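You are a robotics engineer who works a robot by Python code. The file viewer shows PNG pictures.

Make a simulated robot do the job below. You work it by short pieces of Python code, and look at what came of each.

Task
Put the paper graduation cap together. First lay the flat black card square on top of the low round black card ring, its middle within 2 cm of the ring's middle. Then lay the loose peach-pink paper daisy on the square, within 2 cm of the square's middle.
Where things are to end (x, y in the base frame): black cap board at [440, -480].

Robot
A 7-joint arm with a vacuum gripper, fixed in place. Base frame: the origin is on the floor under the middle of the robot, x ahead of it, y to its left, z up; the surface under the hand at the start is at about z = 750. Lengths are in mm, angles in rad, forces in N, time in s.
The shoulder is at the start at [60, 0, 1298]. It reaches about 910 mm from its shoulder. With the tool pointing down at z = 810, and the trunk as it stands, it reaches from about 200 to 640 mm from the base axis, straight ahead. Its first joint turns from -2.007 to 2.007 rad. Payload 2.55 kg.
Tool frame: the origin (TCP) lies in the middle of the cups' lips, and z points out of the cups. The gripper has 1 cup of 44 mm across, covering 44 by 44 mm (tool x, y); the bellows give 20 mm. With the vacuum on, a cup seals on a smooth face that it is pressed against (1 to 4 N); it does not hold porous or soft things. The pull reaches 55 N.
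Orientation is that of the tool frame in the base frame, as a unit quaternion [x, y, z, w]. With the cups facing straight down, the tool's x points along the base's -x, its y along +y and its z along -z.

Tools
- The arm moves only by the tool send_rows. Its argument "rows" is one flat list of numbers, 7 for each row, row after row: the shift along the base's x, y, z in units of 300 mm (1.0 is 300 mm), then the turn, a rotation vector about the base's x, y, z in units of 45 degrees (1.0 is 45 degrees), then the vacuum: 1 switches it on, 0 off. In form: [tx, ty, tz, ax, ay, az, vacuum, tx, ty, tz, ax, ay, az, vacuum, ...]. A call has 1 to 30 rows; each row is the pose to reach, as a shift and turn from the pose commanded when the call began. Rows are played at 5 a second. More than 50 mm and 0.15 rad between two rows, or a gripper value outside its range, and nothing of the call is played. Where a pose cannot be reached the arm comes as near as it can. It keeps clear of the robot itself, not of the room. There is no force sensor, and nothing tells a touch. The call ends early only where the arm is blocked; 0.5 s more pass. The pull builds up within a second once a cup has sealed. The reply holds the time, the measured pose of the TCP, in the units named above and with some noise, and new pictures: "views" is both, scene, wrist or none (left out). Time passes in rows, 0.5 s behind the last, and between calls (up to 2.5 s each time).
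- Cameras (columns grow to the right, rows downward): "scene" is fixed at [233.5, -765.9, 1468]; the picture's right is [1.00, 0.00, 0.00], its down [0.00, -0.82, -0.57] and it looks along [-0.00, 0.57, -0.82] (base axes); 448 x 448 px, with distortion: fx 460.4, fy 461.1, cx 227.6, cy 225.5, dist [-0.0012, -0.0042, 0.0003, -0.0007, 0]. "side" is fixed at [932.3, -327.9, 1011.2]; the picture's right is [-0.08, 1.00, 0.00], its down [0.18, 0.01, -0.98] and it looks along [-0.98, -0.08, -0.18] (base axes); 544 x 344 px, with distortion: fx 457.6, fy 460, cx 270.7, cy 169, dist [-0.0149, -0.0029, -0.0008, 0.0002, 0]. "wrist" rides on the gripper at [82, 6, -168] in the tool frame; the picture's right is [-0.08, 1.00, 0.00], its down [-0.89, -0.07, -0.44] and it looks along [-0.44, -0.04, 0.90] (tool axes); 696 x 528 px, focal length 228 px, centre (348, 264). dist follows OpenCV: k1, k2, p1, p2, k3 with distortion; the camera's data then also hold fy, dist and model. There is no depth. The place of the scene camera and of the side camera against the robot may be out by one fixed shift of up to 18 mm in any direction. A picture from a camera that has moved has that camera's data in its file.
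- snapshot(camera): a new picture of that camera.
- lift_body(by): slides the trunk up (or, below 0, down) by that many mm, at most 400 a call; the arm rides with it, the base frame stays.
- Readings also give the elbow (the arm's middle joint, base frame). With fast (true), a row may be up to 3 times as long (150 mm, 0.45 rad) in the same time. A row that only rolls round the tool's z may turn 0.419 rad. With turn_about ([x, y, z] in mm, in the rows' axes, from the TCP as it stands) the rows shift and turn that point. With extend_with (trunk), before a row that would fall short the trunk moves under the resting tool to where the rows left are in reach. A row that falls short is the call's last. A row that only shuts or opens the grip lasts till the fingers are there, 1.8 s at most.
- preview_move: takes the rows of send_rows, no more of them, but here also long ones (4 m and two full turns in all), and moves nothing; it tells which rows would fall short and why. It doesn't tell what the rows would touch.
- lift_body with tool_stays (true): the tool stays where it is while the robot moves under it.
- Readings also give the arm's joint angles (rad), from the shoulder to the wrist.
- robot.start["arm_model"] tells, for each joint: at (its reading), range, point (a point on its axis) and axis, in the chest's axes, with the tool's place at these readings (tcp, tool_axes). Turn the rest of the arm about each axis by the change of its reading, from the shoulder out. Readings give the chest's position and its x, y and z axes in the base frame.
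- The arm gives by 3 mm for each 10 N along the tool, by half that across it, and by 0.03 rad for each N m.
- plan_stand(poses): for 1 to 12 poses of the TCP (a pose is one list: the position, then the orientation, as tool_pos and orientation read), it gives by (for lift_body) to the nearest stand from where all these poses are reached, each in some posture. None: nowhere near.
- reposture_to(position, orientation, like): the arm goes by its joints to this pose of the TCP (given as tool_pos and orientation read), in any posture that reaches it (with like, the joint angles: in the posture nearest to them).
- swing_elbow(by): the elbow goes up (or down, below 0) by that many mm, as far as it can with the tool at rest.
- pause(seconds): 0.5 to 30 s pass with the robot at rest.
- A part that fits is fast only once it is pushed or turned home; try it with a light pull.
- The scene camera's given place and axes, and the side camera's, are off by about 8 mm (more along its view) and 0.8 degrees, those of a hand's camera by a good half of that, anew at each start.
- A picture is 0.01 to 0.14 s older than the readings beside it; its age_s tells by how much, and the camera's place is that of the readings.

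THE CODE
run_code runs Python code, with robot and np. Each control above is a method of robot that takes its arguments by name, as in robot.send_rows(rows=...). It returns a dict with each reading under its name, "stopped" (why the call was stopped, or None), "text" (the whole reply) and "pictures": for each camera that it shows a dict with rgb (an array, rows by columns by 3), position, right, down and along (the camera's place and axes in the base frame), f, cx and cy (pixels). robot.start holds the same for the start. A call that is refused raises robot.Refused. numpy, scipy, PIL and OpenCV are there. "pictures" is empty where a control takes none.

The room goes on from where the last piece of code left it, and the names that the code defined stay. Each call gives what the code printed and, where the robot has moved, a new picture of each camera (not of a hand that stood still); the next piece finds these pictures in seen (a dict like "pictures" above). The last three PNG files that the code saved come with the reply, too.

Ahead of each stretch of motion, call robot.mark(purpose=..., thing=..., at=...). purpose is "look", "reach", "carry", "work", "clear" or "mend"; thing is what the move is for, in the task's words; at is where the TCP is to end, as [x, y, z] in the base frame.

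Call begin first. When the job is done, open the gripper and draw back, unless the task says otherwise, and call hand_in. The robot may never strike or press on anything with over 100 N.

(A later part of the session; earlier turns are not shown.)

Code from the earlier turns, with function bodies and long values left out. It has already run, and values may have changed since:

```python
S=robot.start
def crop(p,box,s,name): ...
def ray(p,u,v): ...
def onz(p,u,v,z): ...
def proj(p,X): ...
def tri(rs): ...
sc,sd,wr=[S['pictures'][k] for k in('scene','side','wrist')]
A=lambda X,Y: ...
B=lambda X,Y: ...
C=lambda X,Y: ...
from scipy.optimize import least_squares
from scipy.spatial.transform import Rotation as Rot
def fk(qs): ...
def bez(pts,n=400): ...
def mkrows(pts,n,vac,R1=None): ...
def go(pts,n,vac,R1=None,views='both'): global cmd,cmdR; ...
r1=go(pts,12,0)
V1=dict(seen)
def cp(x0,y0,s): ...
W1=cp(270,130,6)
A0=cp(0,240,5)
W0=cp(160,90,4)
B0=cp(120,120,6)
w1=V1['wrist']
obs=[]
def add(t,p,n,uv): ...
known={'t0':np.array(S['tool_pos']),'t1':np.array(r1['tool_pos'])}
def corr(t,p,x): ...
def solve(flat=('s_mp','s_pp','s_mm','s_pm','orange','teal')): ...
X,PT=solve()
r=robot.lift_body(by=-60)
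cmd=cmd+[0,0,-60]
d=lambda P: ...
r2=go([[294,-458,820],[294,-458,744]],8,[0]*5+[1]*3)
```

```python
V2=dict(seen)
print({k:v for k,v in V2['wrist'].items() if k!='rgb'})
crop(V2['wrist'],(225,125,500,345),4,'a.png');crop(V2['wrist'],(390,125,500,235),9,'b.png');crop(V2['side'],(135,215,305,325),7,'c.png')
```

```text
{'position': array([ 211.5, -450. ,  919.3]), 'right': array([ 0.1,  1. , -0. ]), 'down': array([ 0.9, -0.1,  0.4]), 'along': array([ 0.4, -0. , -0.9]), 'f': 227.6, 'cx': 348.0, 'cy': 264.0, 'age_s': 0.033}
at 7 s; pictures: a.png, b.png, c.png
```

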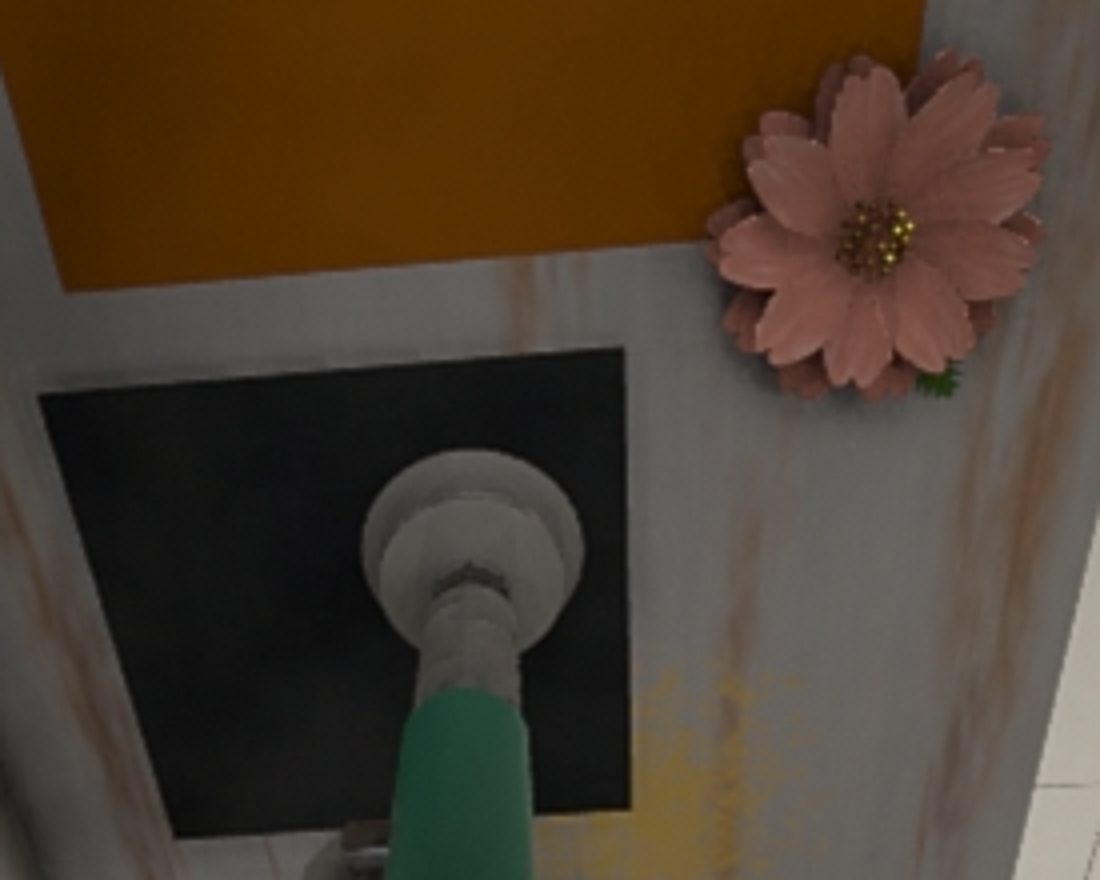

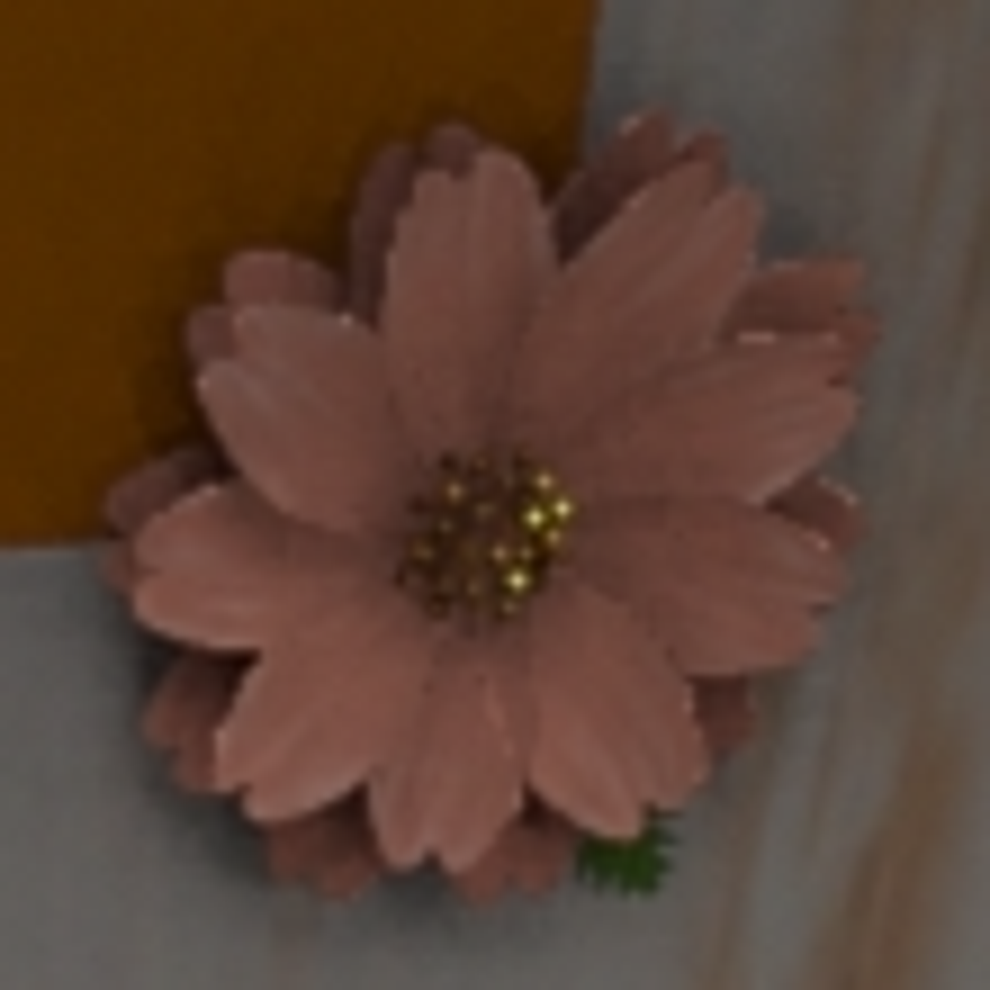

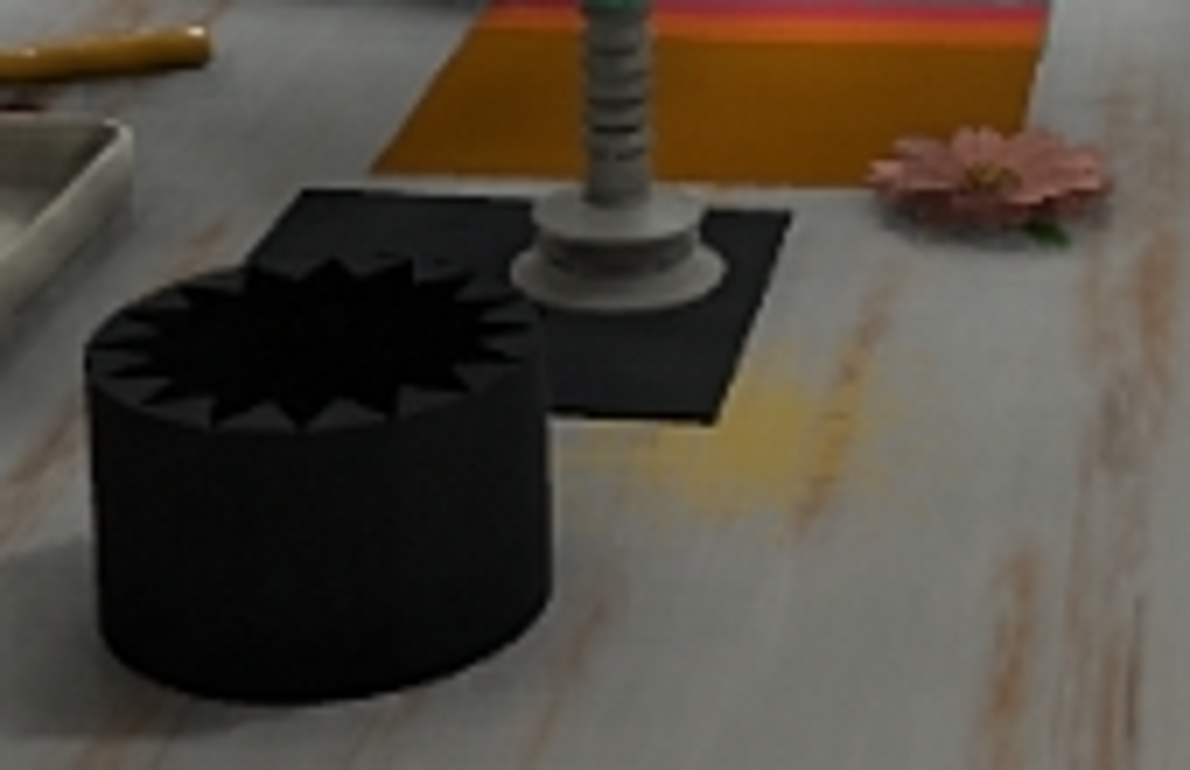

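```python
w2=V2['wrist'];W2=cp(225,125,4);D2=cp(390,125,9);B2=cp(135,215,7)
add('wrist',w2,'daisy',D2(487,535));add('wrist',w2,'leaf',D2(630,860));add('wrist',w2,'orange',W2(65,293))
known['t2']=np.array(r2['tool_pos']);add('side',sd,'t2',B2(618,270));add('wrist',w2,'t2',(343.4,262.6))
X,PT=solve()
cw=corr('wrist',w2,X);cs=corr('scene',sc,X);cd=corr('side',sd,X)
cn=np.array([onz(cw,*W2(*u),751.5) for u in[(39,394),(625,347),(631,808),(174,839)]]);print(cn,cn.mean(0),cn.mean(0)-r2['tool_pos'])
# ring rim points
rimS=[A(*u) for u in[(940,311),(1040,345),(1095,420),(1103,470),(1085,530),(870,328),(835,370)]]
rimD=[B2(*u) for u in[(85,358),(120,403),(200,426),(300,432),(400,420),(490,385),(543,330),(150,292),(500,285)]]
botD=[B2(*u) for u in[(130,668),(200,695),(300,704),(400,690),(500,650)]]
botS=[A(*u) for u in[(782,495),(800,560),(860,618),(940,637),(1010,615)]]
def rr(x):
    r=[]
    for p,us,z in((cs,rimS,x[2]),(cd,rimD,x[2]),(cd,botD,x[4]),(cs,botS,x[4])):
        r+=[np.linalg.norm(onz(p,*u,z)[:2]-x[:2])-x[3] for u in us]
    return r
o=least_squares(rr,[440,-480,795,37,750]);print(o.x,np.array(o.fun))
# daisy petal tips
for u,b in [((135,580),(872,178)),((845,580),(1105,180))]:
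    print(tri([ray(cw,*D2(*u)),ray(cd,*B2(*b))]))
for u,u1 in [((432,850),(778,333)),((135,575),(668,215)),((240,790),(708,303)),((650,820),(860,305)),((835,600),(912,232)),((465,170),(772,76)),((225,355),(694,140)),((720,185),(858,80))]:
    print(tri([ray(cw,*D2(*u)),ray(corr('wrist',w1,X),*W1(*u1))]),onz(cw,*D2(*u),760))
```

```text
boxA [ -23.2 -476.2  880.6] [0.6 0.6 1. ]
boxB [ 102.7 -519.5  881.4] [0.7 0.6 0.8]
boxC [ 103.2 -519.9  751.4] [1.  0.9 1.2]
daisy [ 239.1 -382.9  753.9] [0.8 0.9 1.7]
leaf [ 266.1 -367.8  751.4] [0.9 1.  1.7]
orange [ 237.2 -525.3  750.1] [0.5 0.5 0.8]
ringtop [ 438.6 -478.9  794.8] [1.8 1.3 1.5]
s_mm [ 255.8 -534.7  750.5] [0.7 0.6 0.8]
s_mp [ 255.8 -425.1  750.5] [0.7 0.6 0.8]
s_pm [ 365.4 -534.7  750.3] [0.8 0.7 0.9]
s_pp [ 365.8 -425.1  750.4] [0.8 0.6 0.8]
teal [  72.  -377.4  750.1] [0.9 0.8 0.9]
cost 21.321211119603674 123 max 1.878287212783107
[-1.146, -3.618, -2.365, -0.013, -0.006, -0.005, -3.237, 4.15, 6.944, -0.008, -0.002, 0.0, 4.638, -0.091, 2.664, 0.001, -0.003, 0.003, -11.152, -3.755, -7.033]
[[ 254.6 -535.   751.5]
 [ 254.7 -425.7  751.5]
 [ 363.8 -426.3  751.5]
 [ 364.9 -536.1  751.5]] [ 309.5 -480.8  751.5] [ 15.2 -23.6  -0.2]
[ 437.5 -479.   795.1   36.5  750.6] [ 0.3  0.9  0.2  0.   0.4  0.1 -1.2 -0.5 -0.6 -0.7  0.1  0.7 -0.2  0.3
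  0.3 -1.4 -0.3 -0.5 -0.1 -0.   0.3  0.1  0.9  0.9  0.  -0.2]
(array([ 240.2, -409.5,  753.2]), [0.2, 0.2])
(array([ 244.2, -357.3,  755.9]), [0.5, 0.5])
(array([ 264.8, -384. ,  749.9]), [0.7, 0.7]) [ 261.2 -387.3  760. ]
(array([ 238.5, -410.2,  759.1]), [0.5, 0.5]) [ 238.7 -410.8  760. ]
(array([ 257.1, -400.6,  753.5]), [0.1, 0.1]) [ 255.3 -402.4  760. ]
(array([ 260.6, -368.6,  756.6]), [0.9, 0.9]) [ 260.2 -370.8  760. ]
(array([ 245.8, -357.3,  755.7]), [0.3, 0.3]) [ 244.7 -359.5  760. ]
(array([ 214. , -387.7,  755.3]), [0.1, 0.1]) [ 214.1 -389.4  760. ]
(array([ 224.5, -403.8,  755.8]), [0.1, 0.1]) [ 224.3 -405.   760. ]
(array([ 216.3, -370.3,  756.3]), [0.2, 0.2]) [ 216.5 -372.1  760. ]
at 7 s; pictures: none, as the robot has not moved
```

```python
pts=[[294,-458,850],[310,-458,850],[422.5,-456.5,850],[422.5,-456.5,812]]
rows,P=mkrows(pts,12,1);print(P)
pv=robot.preview_move(rows=rows)['text'];print(pv)
assert pv.startswith('every')
assert all(p[2]>812-1e-6 for p in P if p[0]+71>390)
robot.mark(purpose='carry',thing='flat black card square',at=[422.5,-456.5,797])
r3=go(pts,12,1)
V3=dict(seen)
crop(V3['wrist'],(225,180,445,380),5,'a.png');crop(V3['side'],(100,190,290,330),6,'b.png');crop(V3['scene'],(290,240,440,380),6,'c.png')
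```

```text
[[ 294.  -458.   747.6]
 [ 294.1 -458.   758.3]
 [ 294.9 -458.   775.4]
 [ 297.6 -458.   797.3]
 [ 306.8 -457.9  821.3]
 [ 328.4 -457.7  837.9]
 [ 355.7 -457.3  842.4]
 [ 381.4 -457.   840.1]
 [ 402.6 -456.8  833.9]
 [ 416.8 -456.6  824.8]
 [ 422.1 -456.5  815.6]
 [ 422.5 -456.5  812. ]]
every row is in reach
t: 10.1
tool_pos: [423.6, -454.0, 813.6]
orientation: [0.0, 1.0, 0.0, 0.001]
joint angles: [0.897, 1.323, 0.218, 0.677, 0.002, 0.925, -0.897]
elbow: [254.9, -242.2, 1246.4]
joints allow a turn about the tool's z of: [3.84, -2.094]
trunk travel left (down, up): [-790.0, 200.0]
chest position: [-1.4, 2.8, 1238.7]
chest axes: [[1.0, 0.0, 0.0014], [0.0, 1.0, -0.0016], [-0.0014, 0.0016, 1.0]]
stopped None cmd [ 422.5 -456.5  812. ]
at 10 s; pictures: scene, wrist, side, a.png, b.png, c.png
```

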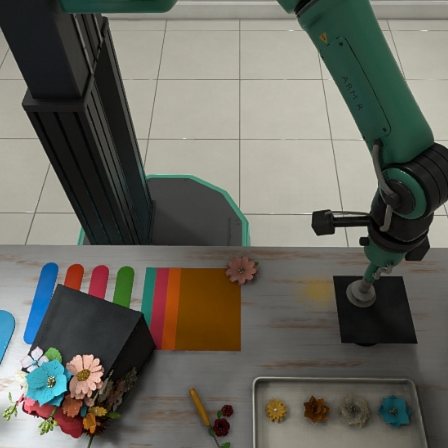

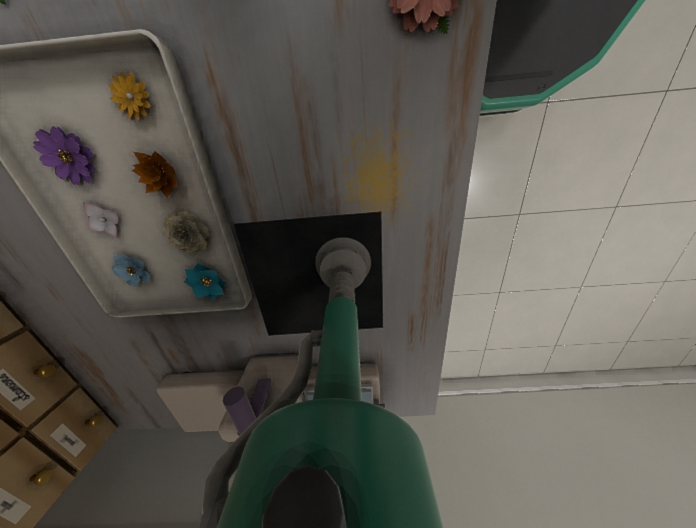

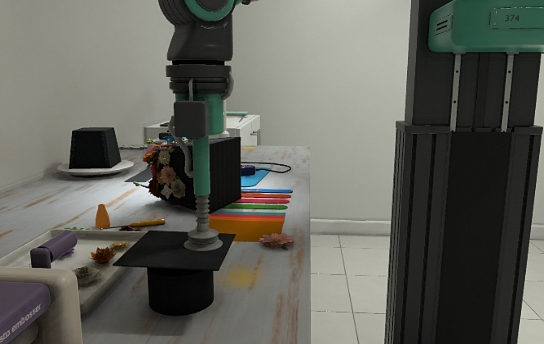

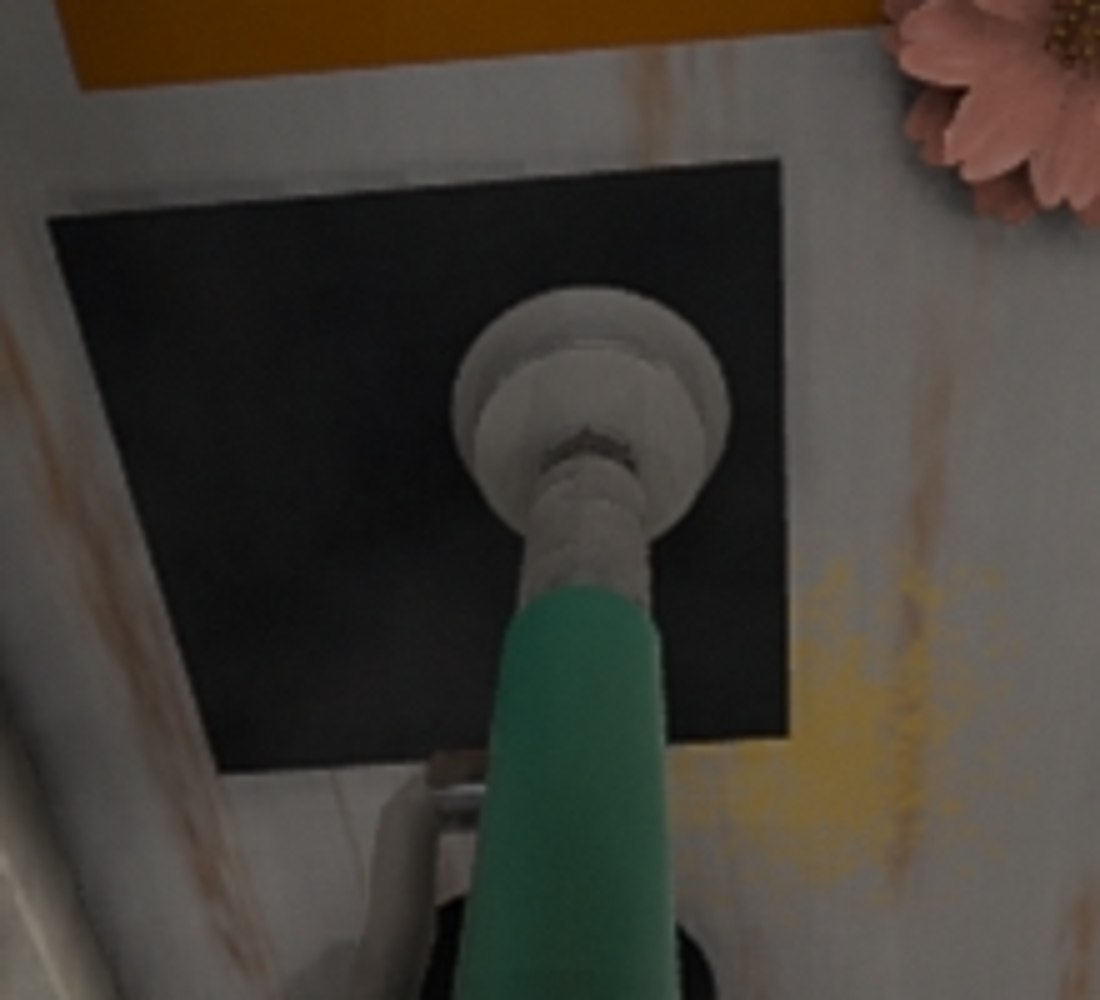

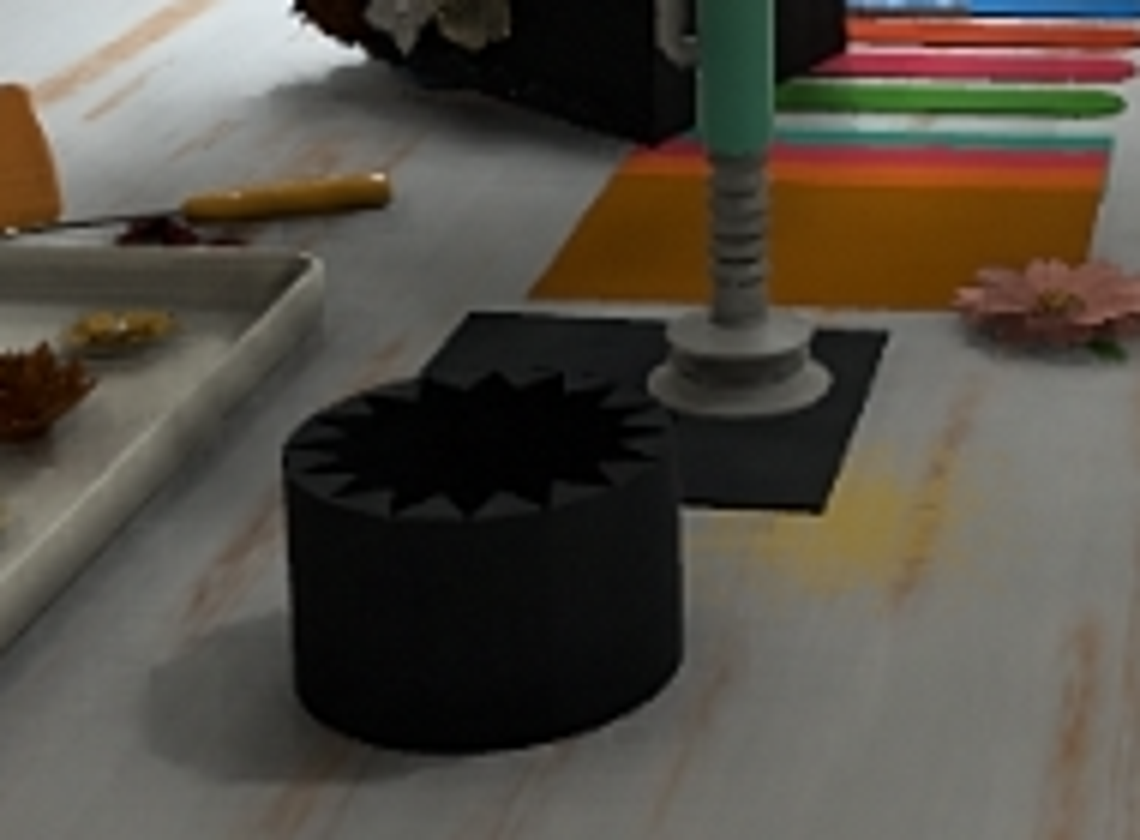

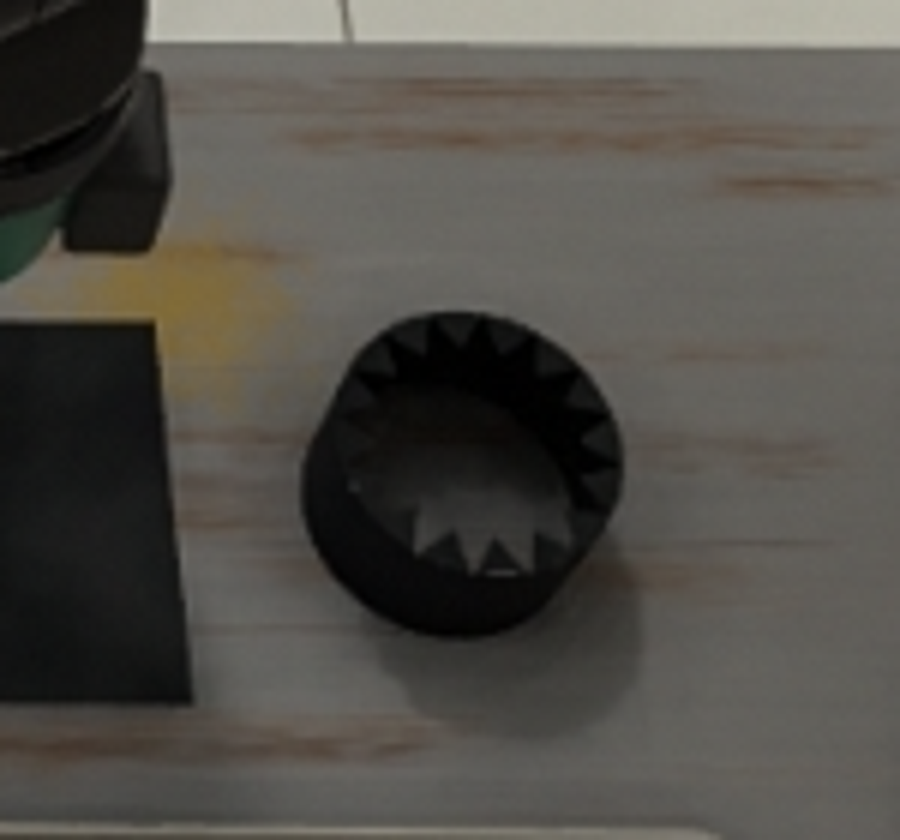

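```python
V3=dict(seen)
crop(V3['side'],(100,190,290,330),6,'b.png');crop(V3['scene'],(290,240,440,380),6,'c.png')
Sd=cp(100,190,6);Sc=cp(290,240,6)
c3=np.array(r3['tool_pos'])+[15.3,-23.4,0]
for s in[(-1,1),(1,1),(1,-1),(-1,-1)]:
    Pn=c3+[55*s[0],55*s[1],0];print(s,(proj(cs,Pn)-[290,240])*6,(proj(cd,Pn)-[100,190])*6)
```

```text
(-1, 1) [260.2 210.1] [819.  260.5]
(1, 1) [675.9 214. ] [715.1 479. ]
(1, -1) [766.6 618.2] [ 74.9 455.9]
(-1, -1) [312.9 613.6] [296.7 245.7]
at 10 s; pictures: b.png, c.png
```

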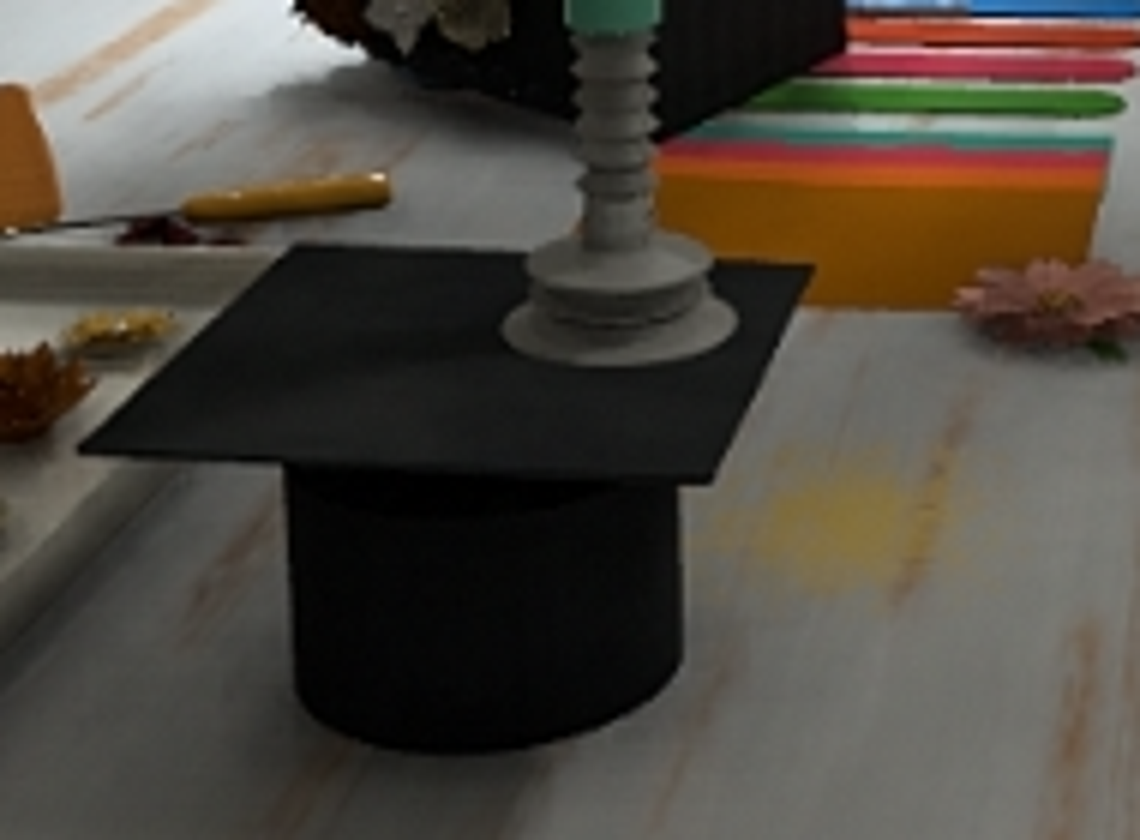

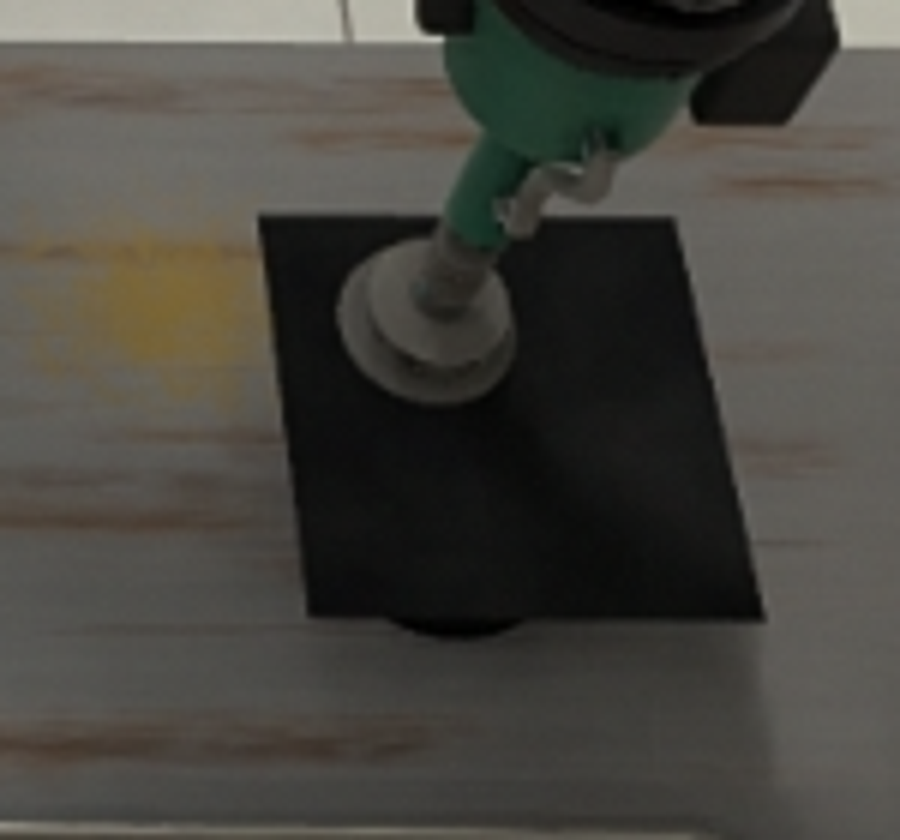

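```python
robot.mark(purpose='carry',thing='flat black card square',at=[422.5,-456,796.5])
r4=go([[422,-457.8,794.5]],4,1)
assert r4['stopped'] is None and abs(r4['tool_pos'][2]-796.5)<2.5
robot.mark(purpose='clear',thing='flat black card square',at=[422.5,-456,796.5])
r5=robot.send_rows(rows=[0,0,0,0,0,0,0],views='both');print(r5['text'])
crop(r4['pictures'].get('side',robot.snapshot(camera='side')['pictures']['side']),(100,190,290,330),6,'b.png')
```

```text
t: 11.1
tool_pos: [423.4, -457.3, 796.1]
orientation: [0.0, 1.0, -0.001, 0.001]
joint angles: [0.899, 1.393, 0.194, 0.627, 0.002, 0.927, -0.899]
elbow: [249.7, -244.1, 1229.6]
joints allow a turn about the tool's z of: [3.84, -2.094]
trunk travel left (down, up): [-790.0, 200.0]
chest position: [-1.5, 2.9, 1238.7]
chest axes: [[1.0, 0.0, 0.0015], [0.0, 1.0, -0.0017], [-0.0015, 0.0017, 1.0]]
stopped None cmd [ 422.  -457.8  794.5]
t: 12.8
tool_pos: [422.9, -456.9, 795.7]
orientation: [0.0, 1.0, -0.001, 0.001]
joint angles: [0.899, 1.354, 0.22, 0.661, 0.002, 0.902, -0.901]
elbow: [252.2, -242.3, 1240.1]
joints allow a turn about the tool's z of: [3.84, -2.094]
trunk travel left (down, up): [-790.0, 200.0]
chest position: [2.0, -0.9, 1240.5]
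chest axes: [[1.0, 0.0, -0.0008], [0.0, 1.0, 0.0009], [0.0008, -0.0009, 1.0]]
at 13 s; pictures: scene, wrist, side, b.png
```

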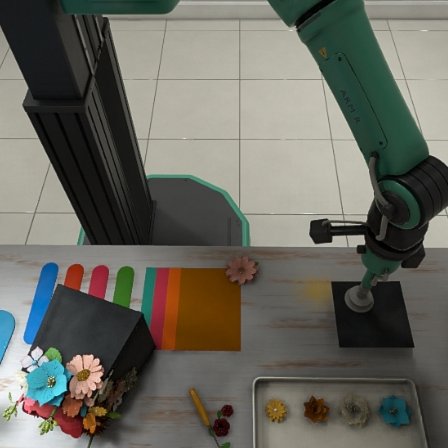

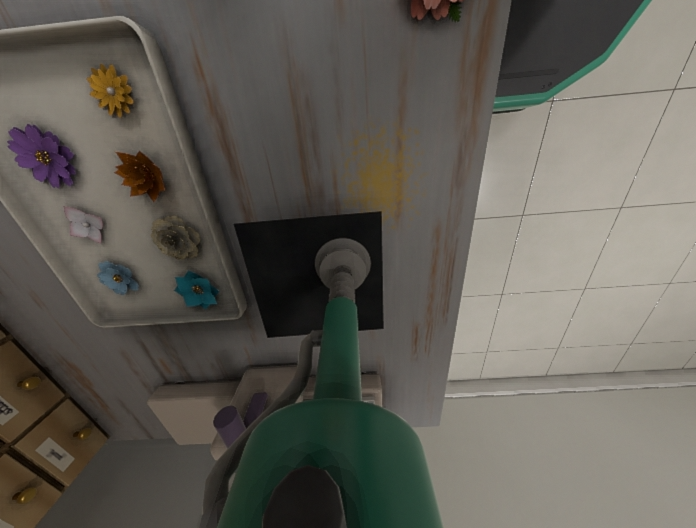

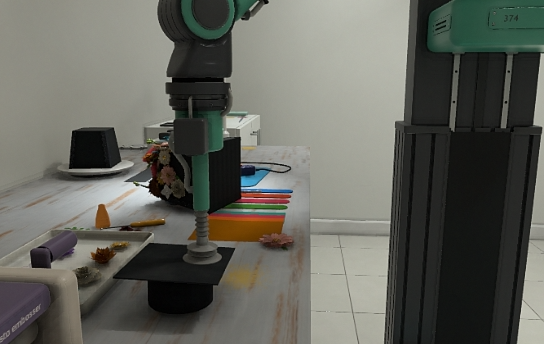

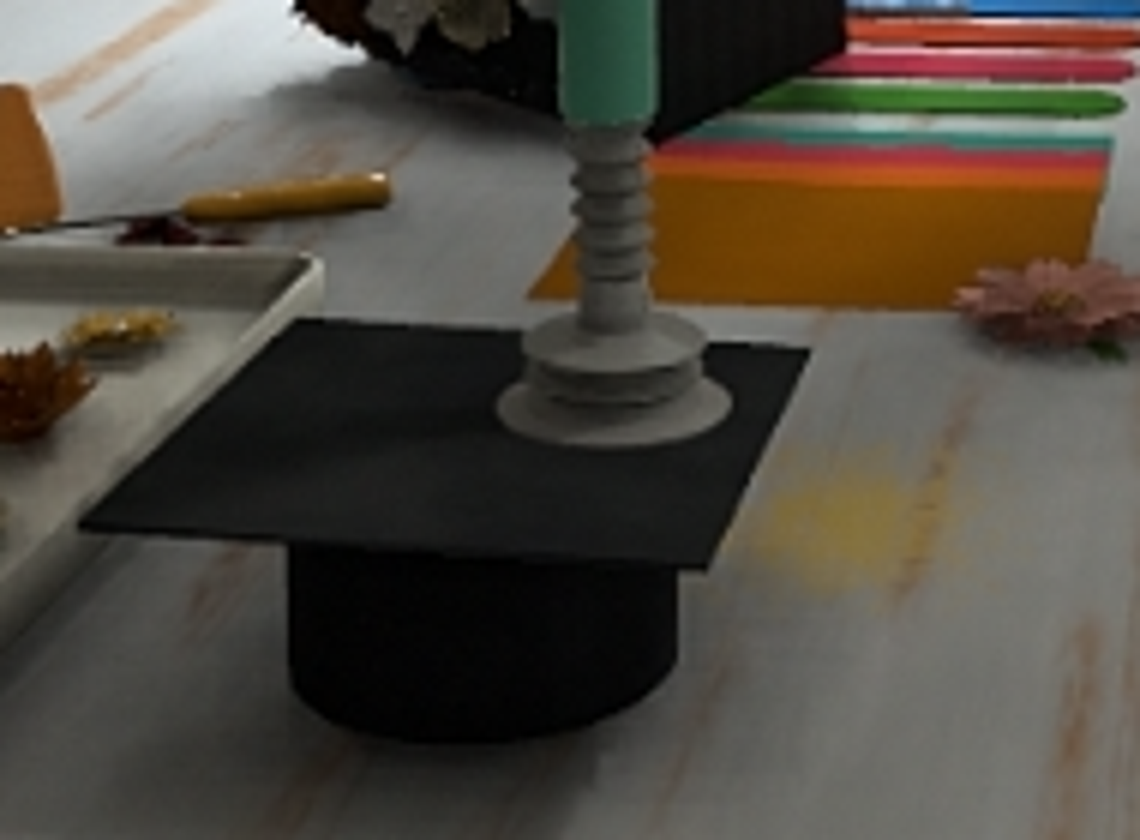

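```python
pts=[[422,-457.8,850],[390,-445,850],[239,-383.8,850],[239,-383.8,795]]
rows,P=mkrows(pts,13,0);print(P)
pv=robot.preview_move(rows=rows)['text'];print(pv)
assert pv.startswith('every')
robot.mark(purpose='reach',thing='loose peach-pink paper daisy',at=[239.3,-383,757])
r6=go(pts,13,0)
V6={k:robot.snapshot(camera=k)['pictures'][k] for k in('scene','side','wrist')}
crop(V6['wrist'],(290,180,400,300),9,'a.png');crop(V6['side'],(100,190,310,330),6,'b.png');crop(V6['scene'],(290,240,440,380),6,'c.png')
```

```text
[[ 421.9 -457.8  798. ]
 [ 421.  -457.4  808.4]
 [ 415.  -455.   823.7]
 [ 398.5 -448.3  836.1]
 [ 375.  -438.8  841.8]
 [ 348.5 -428.1  843.1]
 [ 321.3 -417.1  841.1]
 [ 295.2 -406.6  836.6]
 [ 272.  -397.2  829.4]
 [ 253.7 -389.8  819.7]
 [ 242.7 -385.3  808.2]
 [ 239.2 -383.9  798.5]
 [ 239.  -383.8  795. ]]
every row is in reach
t: 16.6
tool_pos: [241.1, -383.0, 795.9]
orientation: [0.0, 1.0, -0.001, 0.002]
joint angles: [1.131, 0.745, 0.641, 1.36, 0.005, 0.393, -1.134]
elbow: [174.4, -243.3, 1350.9]
joints allow a turn about the tool's z of: [4.014, -1.745]
trunk travel left (down, up): [-790.0, 200.0]
chest position: [0.0, -1.3, 1239.8]
chest axes: [[1.0, 0.0, -0.0001], [0.0, 1.0, 0.0007], [0.0001, -0.0007, 1.0]]
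stopped None cmd [ 239.  -383.8  795. ]
at 17 s; pictures: scene, wrist, side, a.png, b.png, c.png
```

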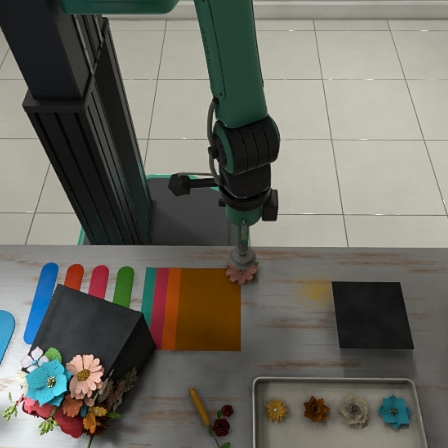

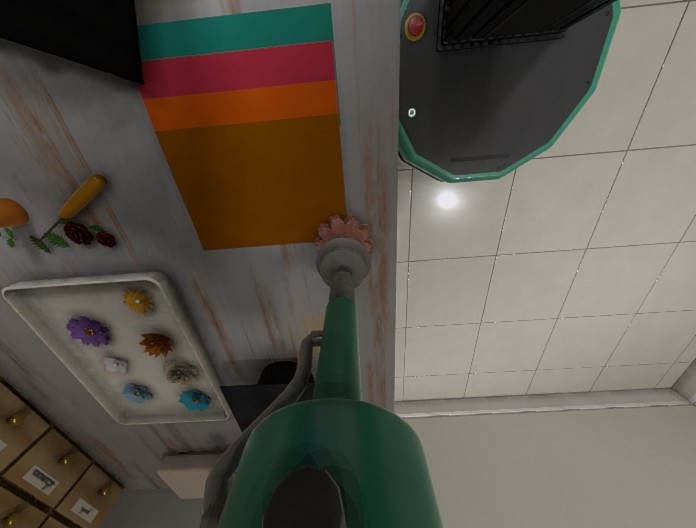

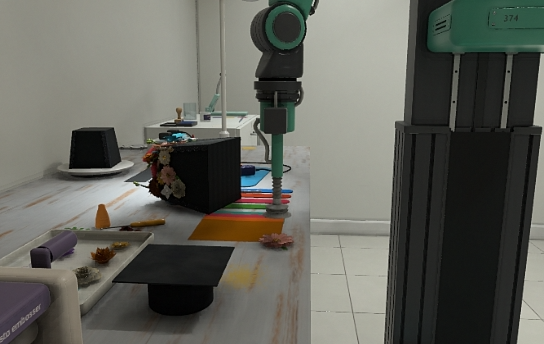

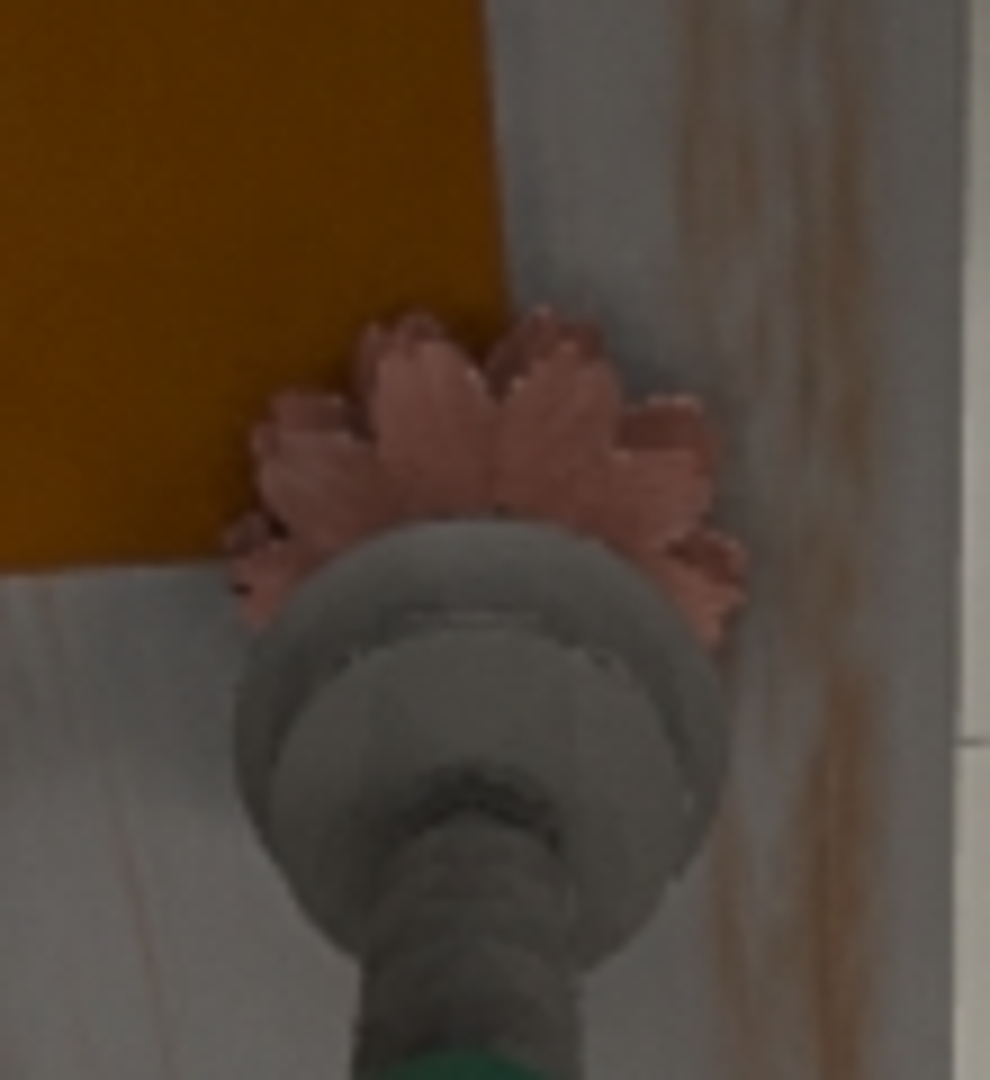

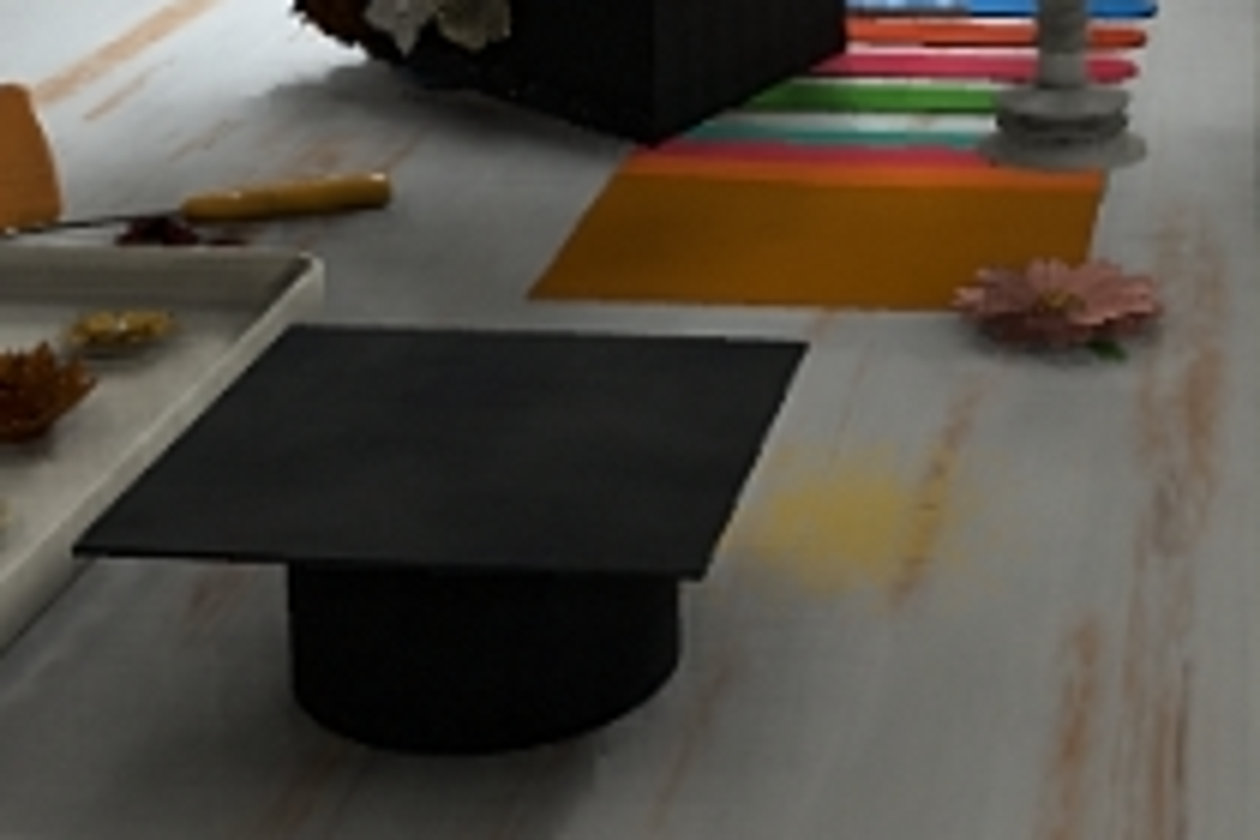

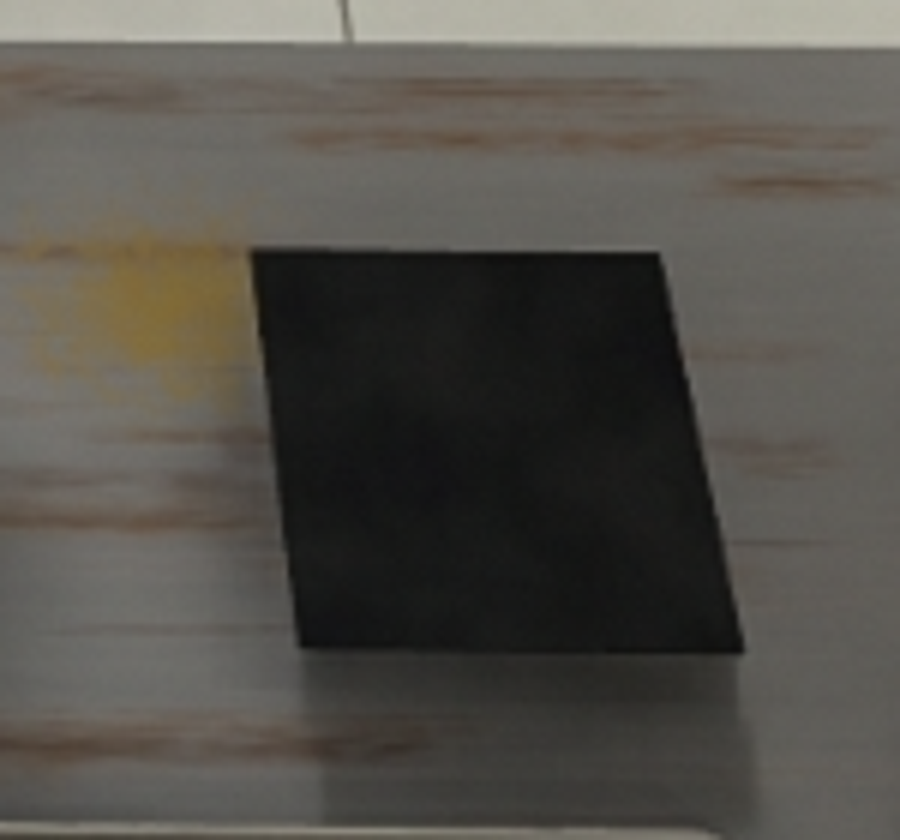

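```python
sq=[tri([ray(cs,*Sc(*a)),ray(cd,*Sd(*b))]) for a,b in[((249,249),(810,342)),((660,253),(703,578)),((745,654),(72,550)),((299,648),(288,324))]]
print(sq);SQ=np.mean([s[0] for s in sq],0);print('square',SQ)
cw6=corr('wrist',V6['wrist'],X);D6=cp(290,180,9)
for u,u2 in [((402,345),(465,170)),((262,462),(225,355)),((585,350),(720,185)),((708,468),(835,378)),((238,592),(135,575)),((728,612),(835,600))]:
    print(tri([ray(cw6,*D6(*u)),ray(cw,*D2(*u2))]))
print('cup side',(proj(cd,r6['tool_pos'])-[100,190])*6, 'daisy',[(proj(cd,[239.3,-383,z])-[100,190])*6 for z in(750,755,760)])
crop(V6['side'],(250,195,305,255),16,'a.png')
```

```text
[(array([ 383.9, -424.7,  795.9]), [0.2, 0.2]), (array([ 494.5, -424.9,  796.2]), [0.1, 0.1]), (array([ 493.6, -534.8,  796.2]), [0.5, 0.5]), (array([ 383.7, -535.1,  796.4]), [0.2, 0.2])]
square [ 438.9 -479.9  796.2]
(array([ 213.7, -388.6,  757.1]), [0.5, 0.5])
(array([ 224.3, -404.6,  758. ]), [0.2, 0.2])
(array([ 216.2, -370.2,  755.3]), [0.5, 0.5])
(array([ 230.2, -358.2,  752.6]), [0.1, 0.1])
(array([ 239.4, -409.8,  755.2]), [0.1, 0.1])
(array([ 245.8, -357. ,  755.5]), [0.2, 0.2])
cup side [1060.   147.1] daisy [array([1060.2,  315.9]), array([1060.2,  297.5]), array([1060.3,  279. ])]
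at 17 s; pictures: a.png
```

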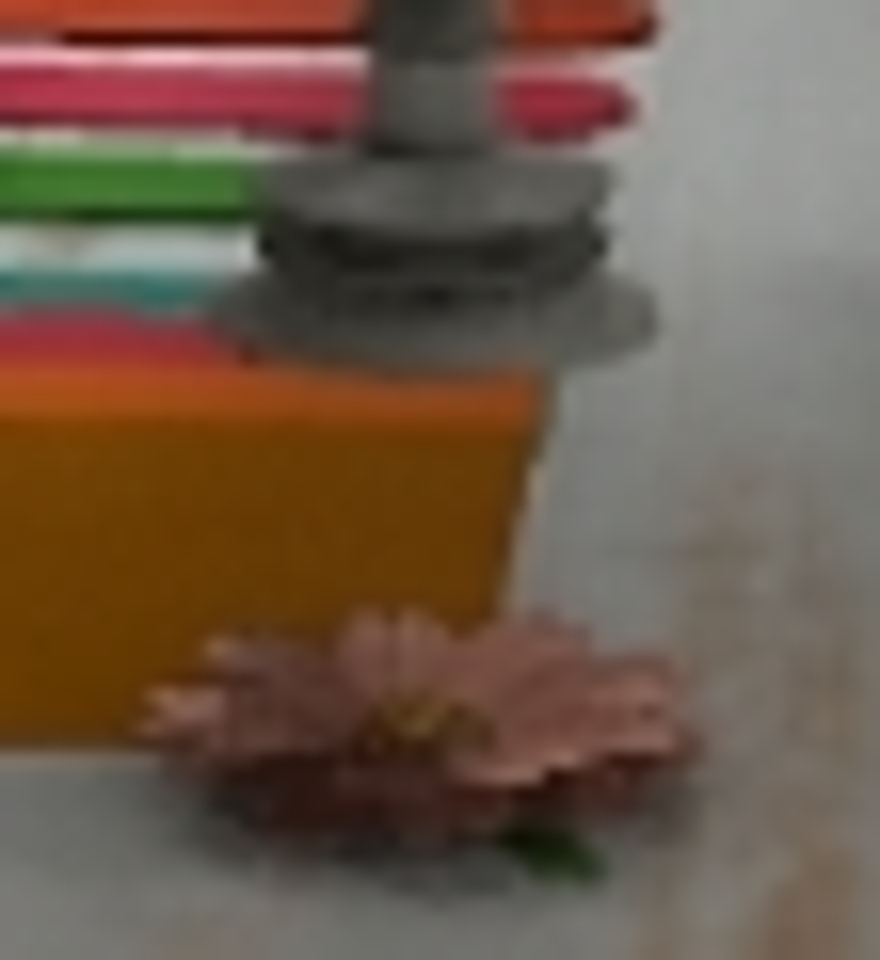

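```python
robot.mark(purpose='reach',thing='loose peach-pink paper daisy',at=[239.5,-383.5,754])
r7=go([[238.2,-384.2,752.5]],5,[0,0,1,1,1])
V7={k:robot.snapshot(camera=k)['pictures'][k] for k in('scene','side','wrist')}
crop(V7['wrist'],(290,200,400,320),9,'a.png');crop(V7['side'],(250,195,305,255),16,'b.png')
```

```text
t: 17.8
tool_pos: [240.3, -383.2, 757.1]
orientation: [0.0, 1.0, 0.001, 0.003]
joint angles: [1.134, 0.871, 0.642, 1.272, 0.012, 0.358, -1.147]
elbow: [178.1, -253.8, 1315.0]
joints allow a turn about the tool's z of: [4.014, -1.745]
trunk travel left (down, up): [-790.0, 200.0]
chest position: [0.1, 0.6, 1239.3]
chest axes: [[1.0, 0.0, 0.0007], [0.0, 1.0, -0.0003], [-0.0007, 0.0003, 1.0]]
stopped None cmd [ 238.2 -384.2  752.5]
at 18 s; pictures: scene, wrist, side, a.png, b.png
```

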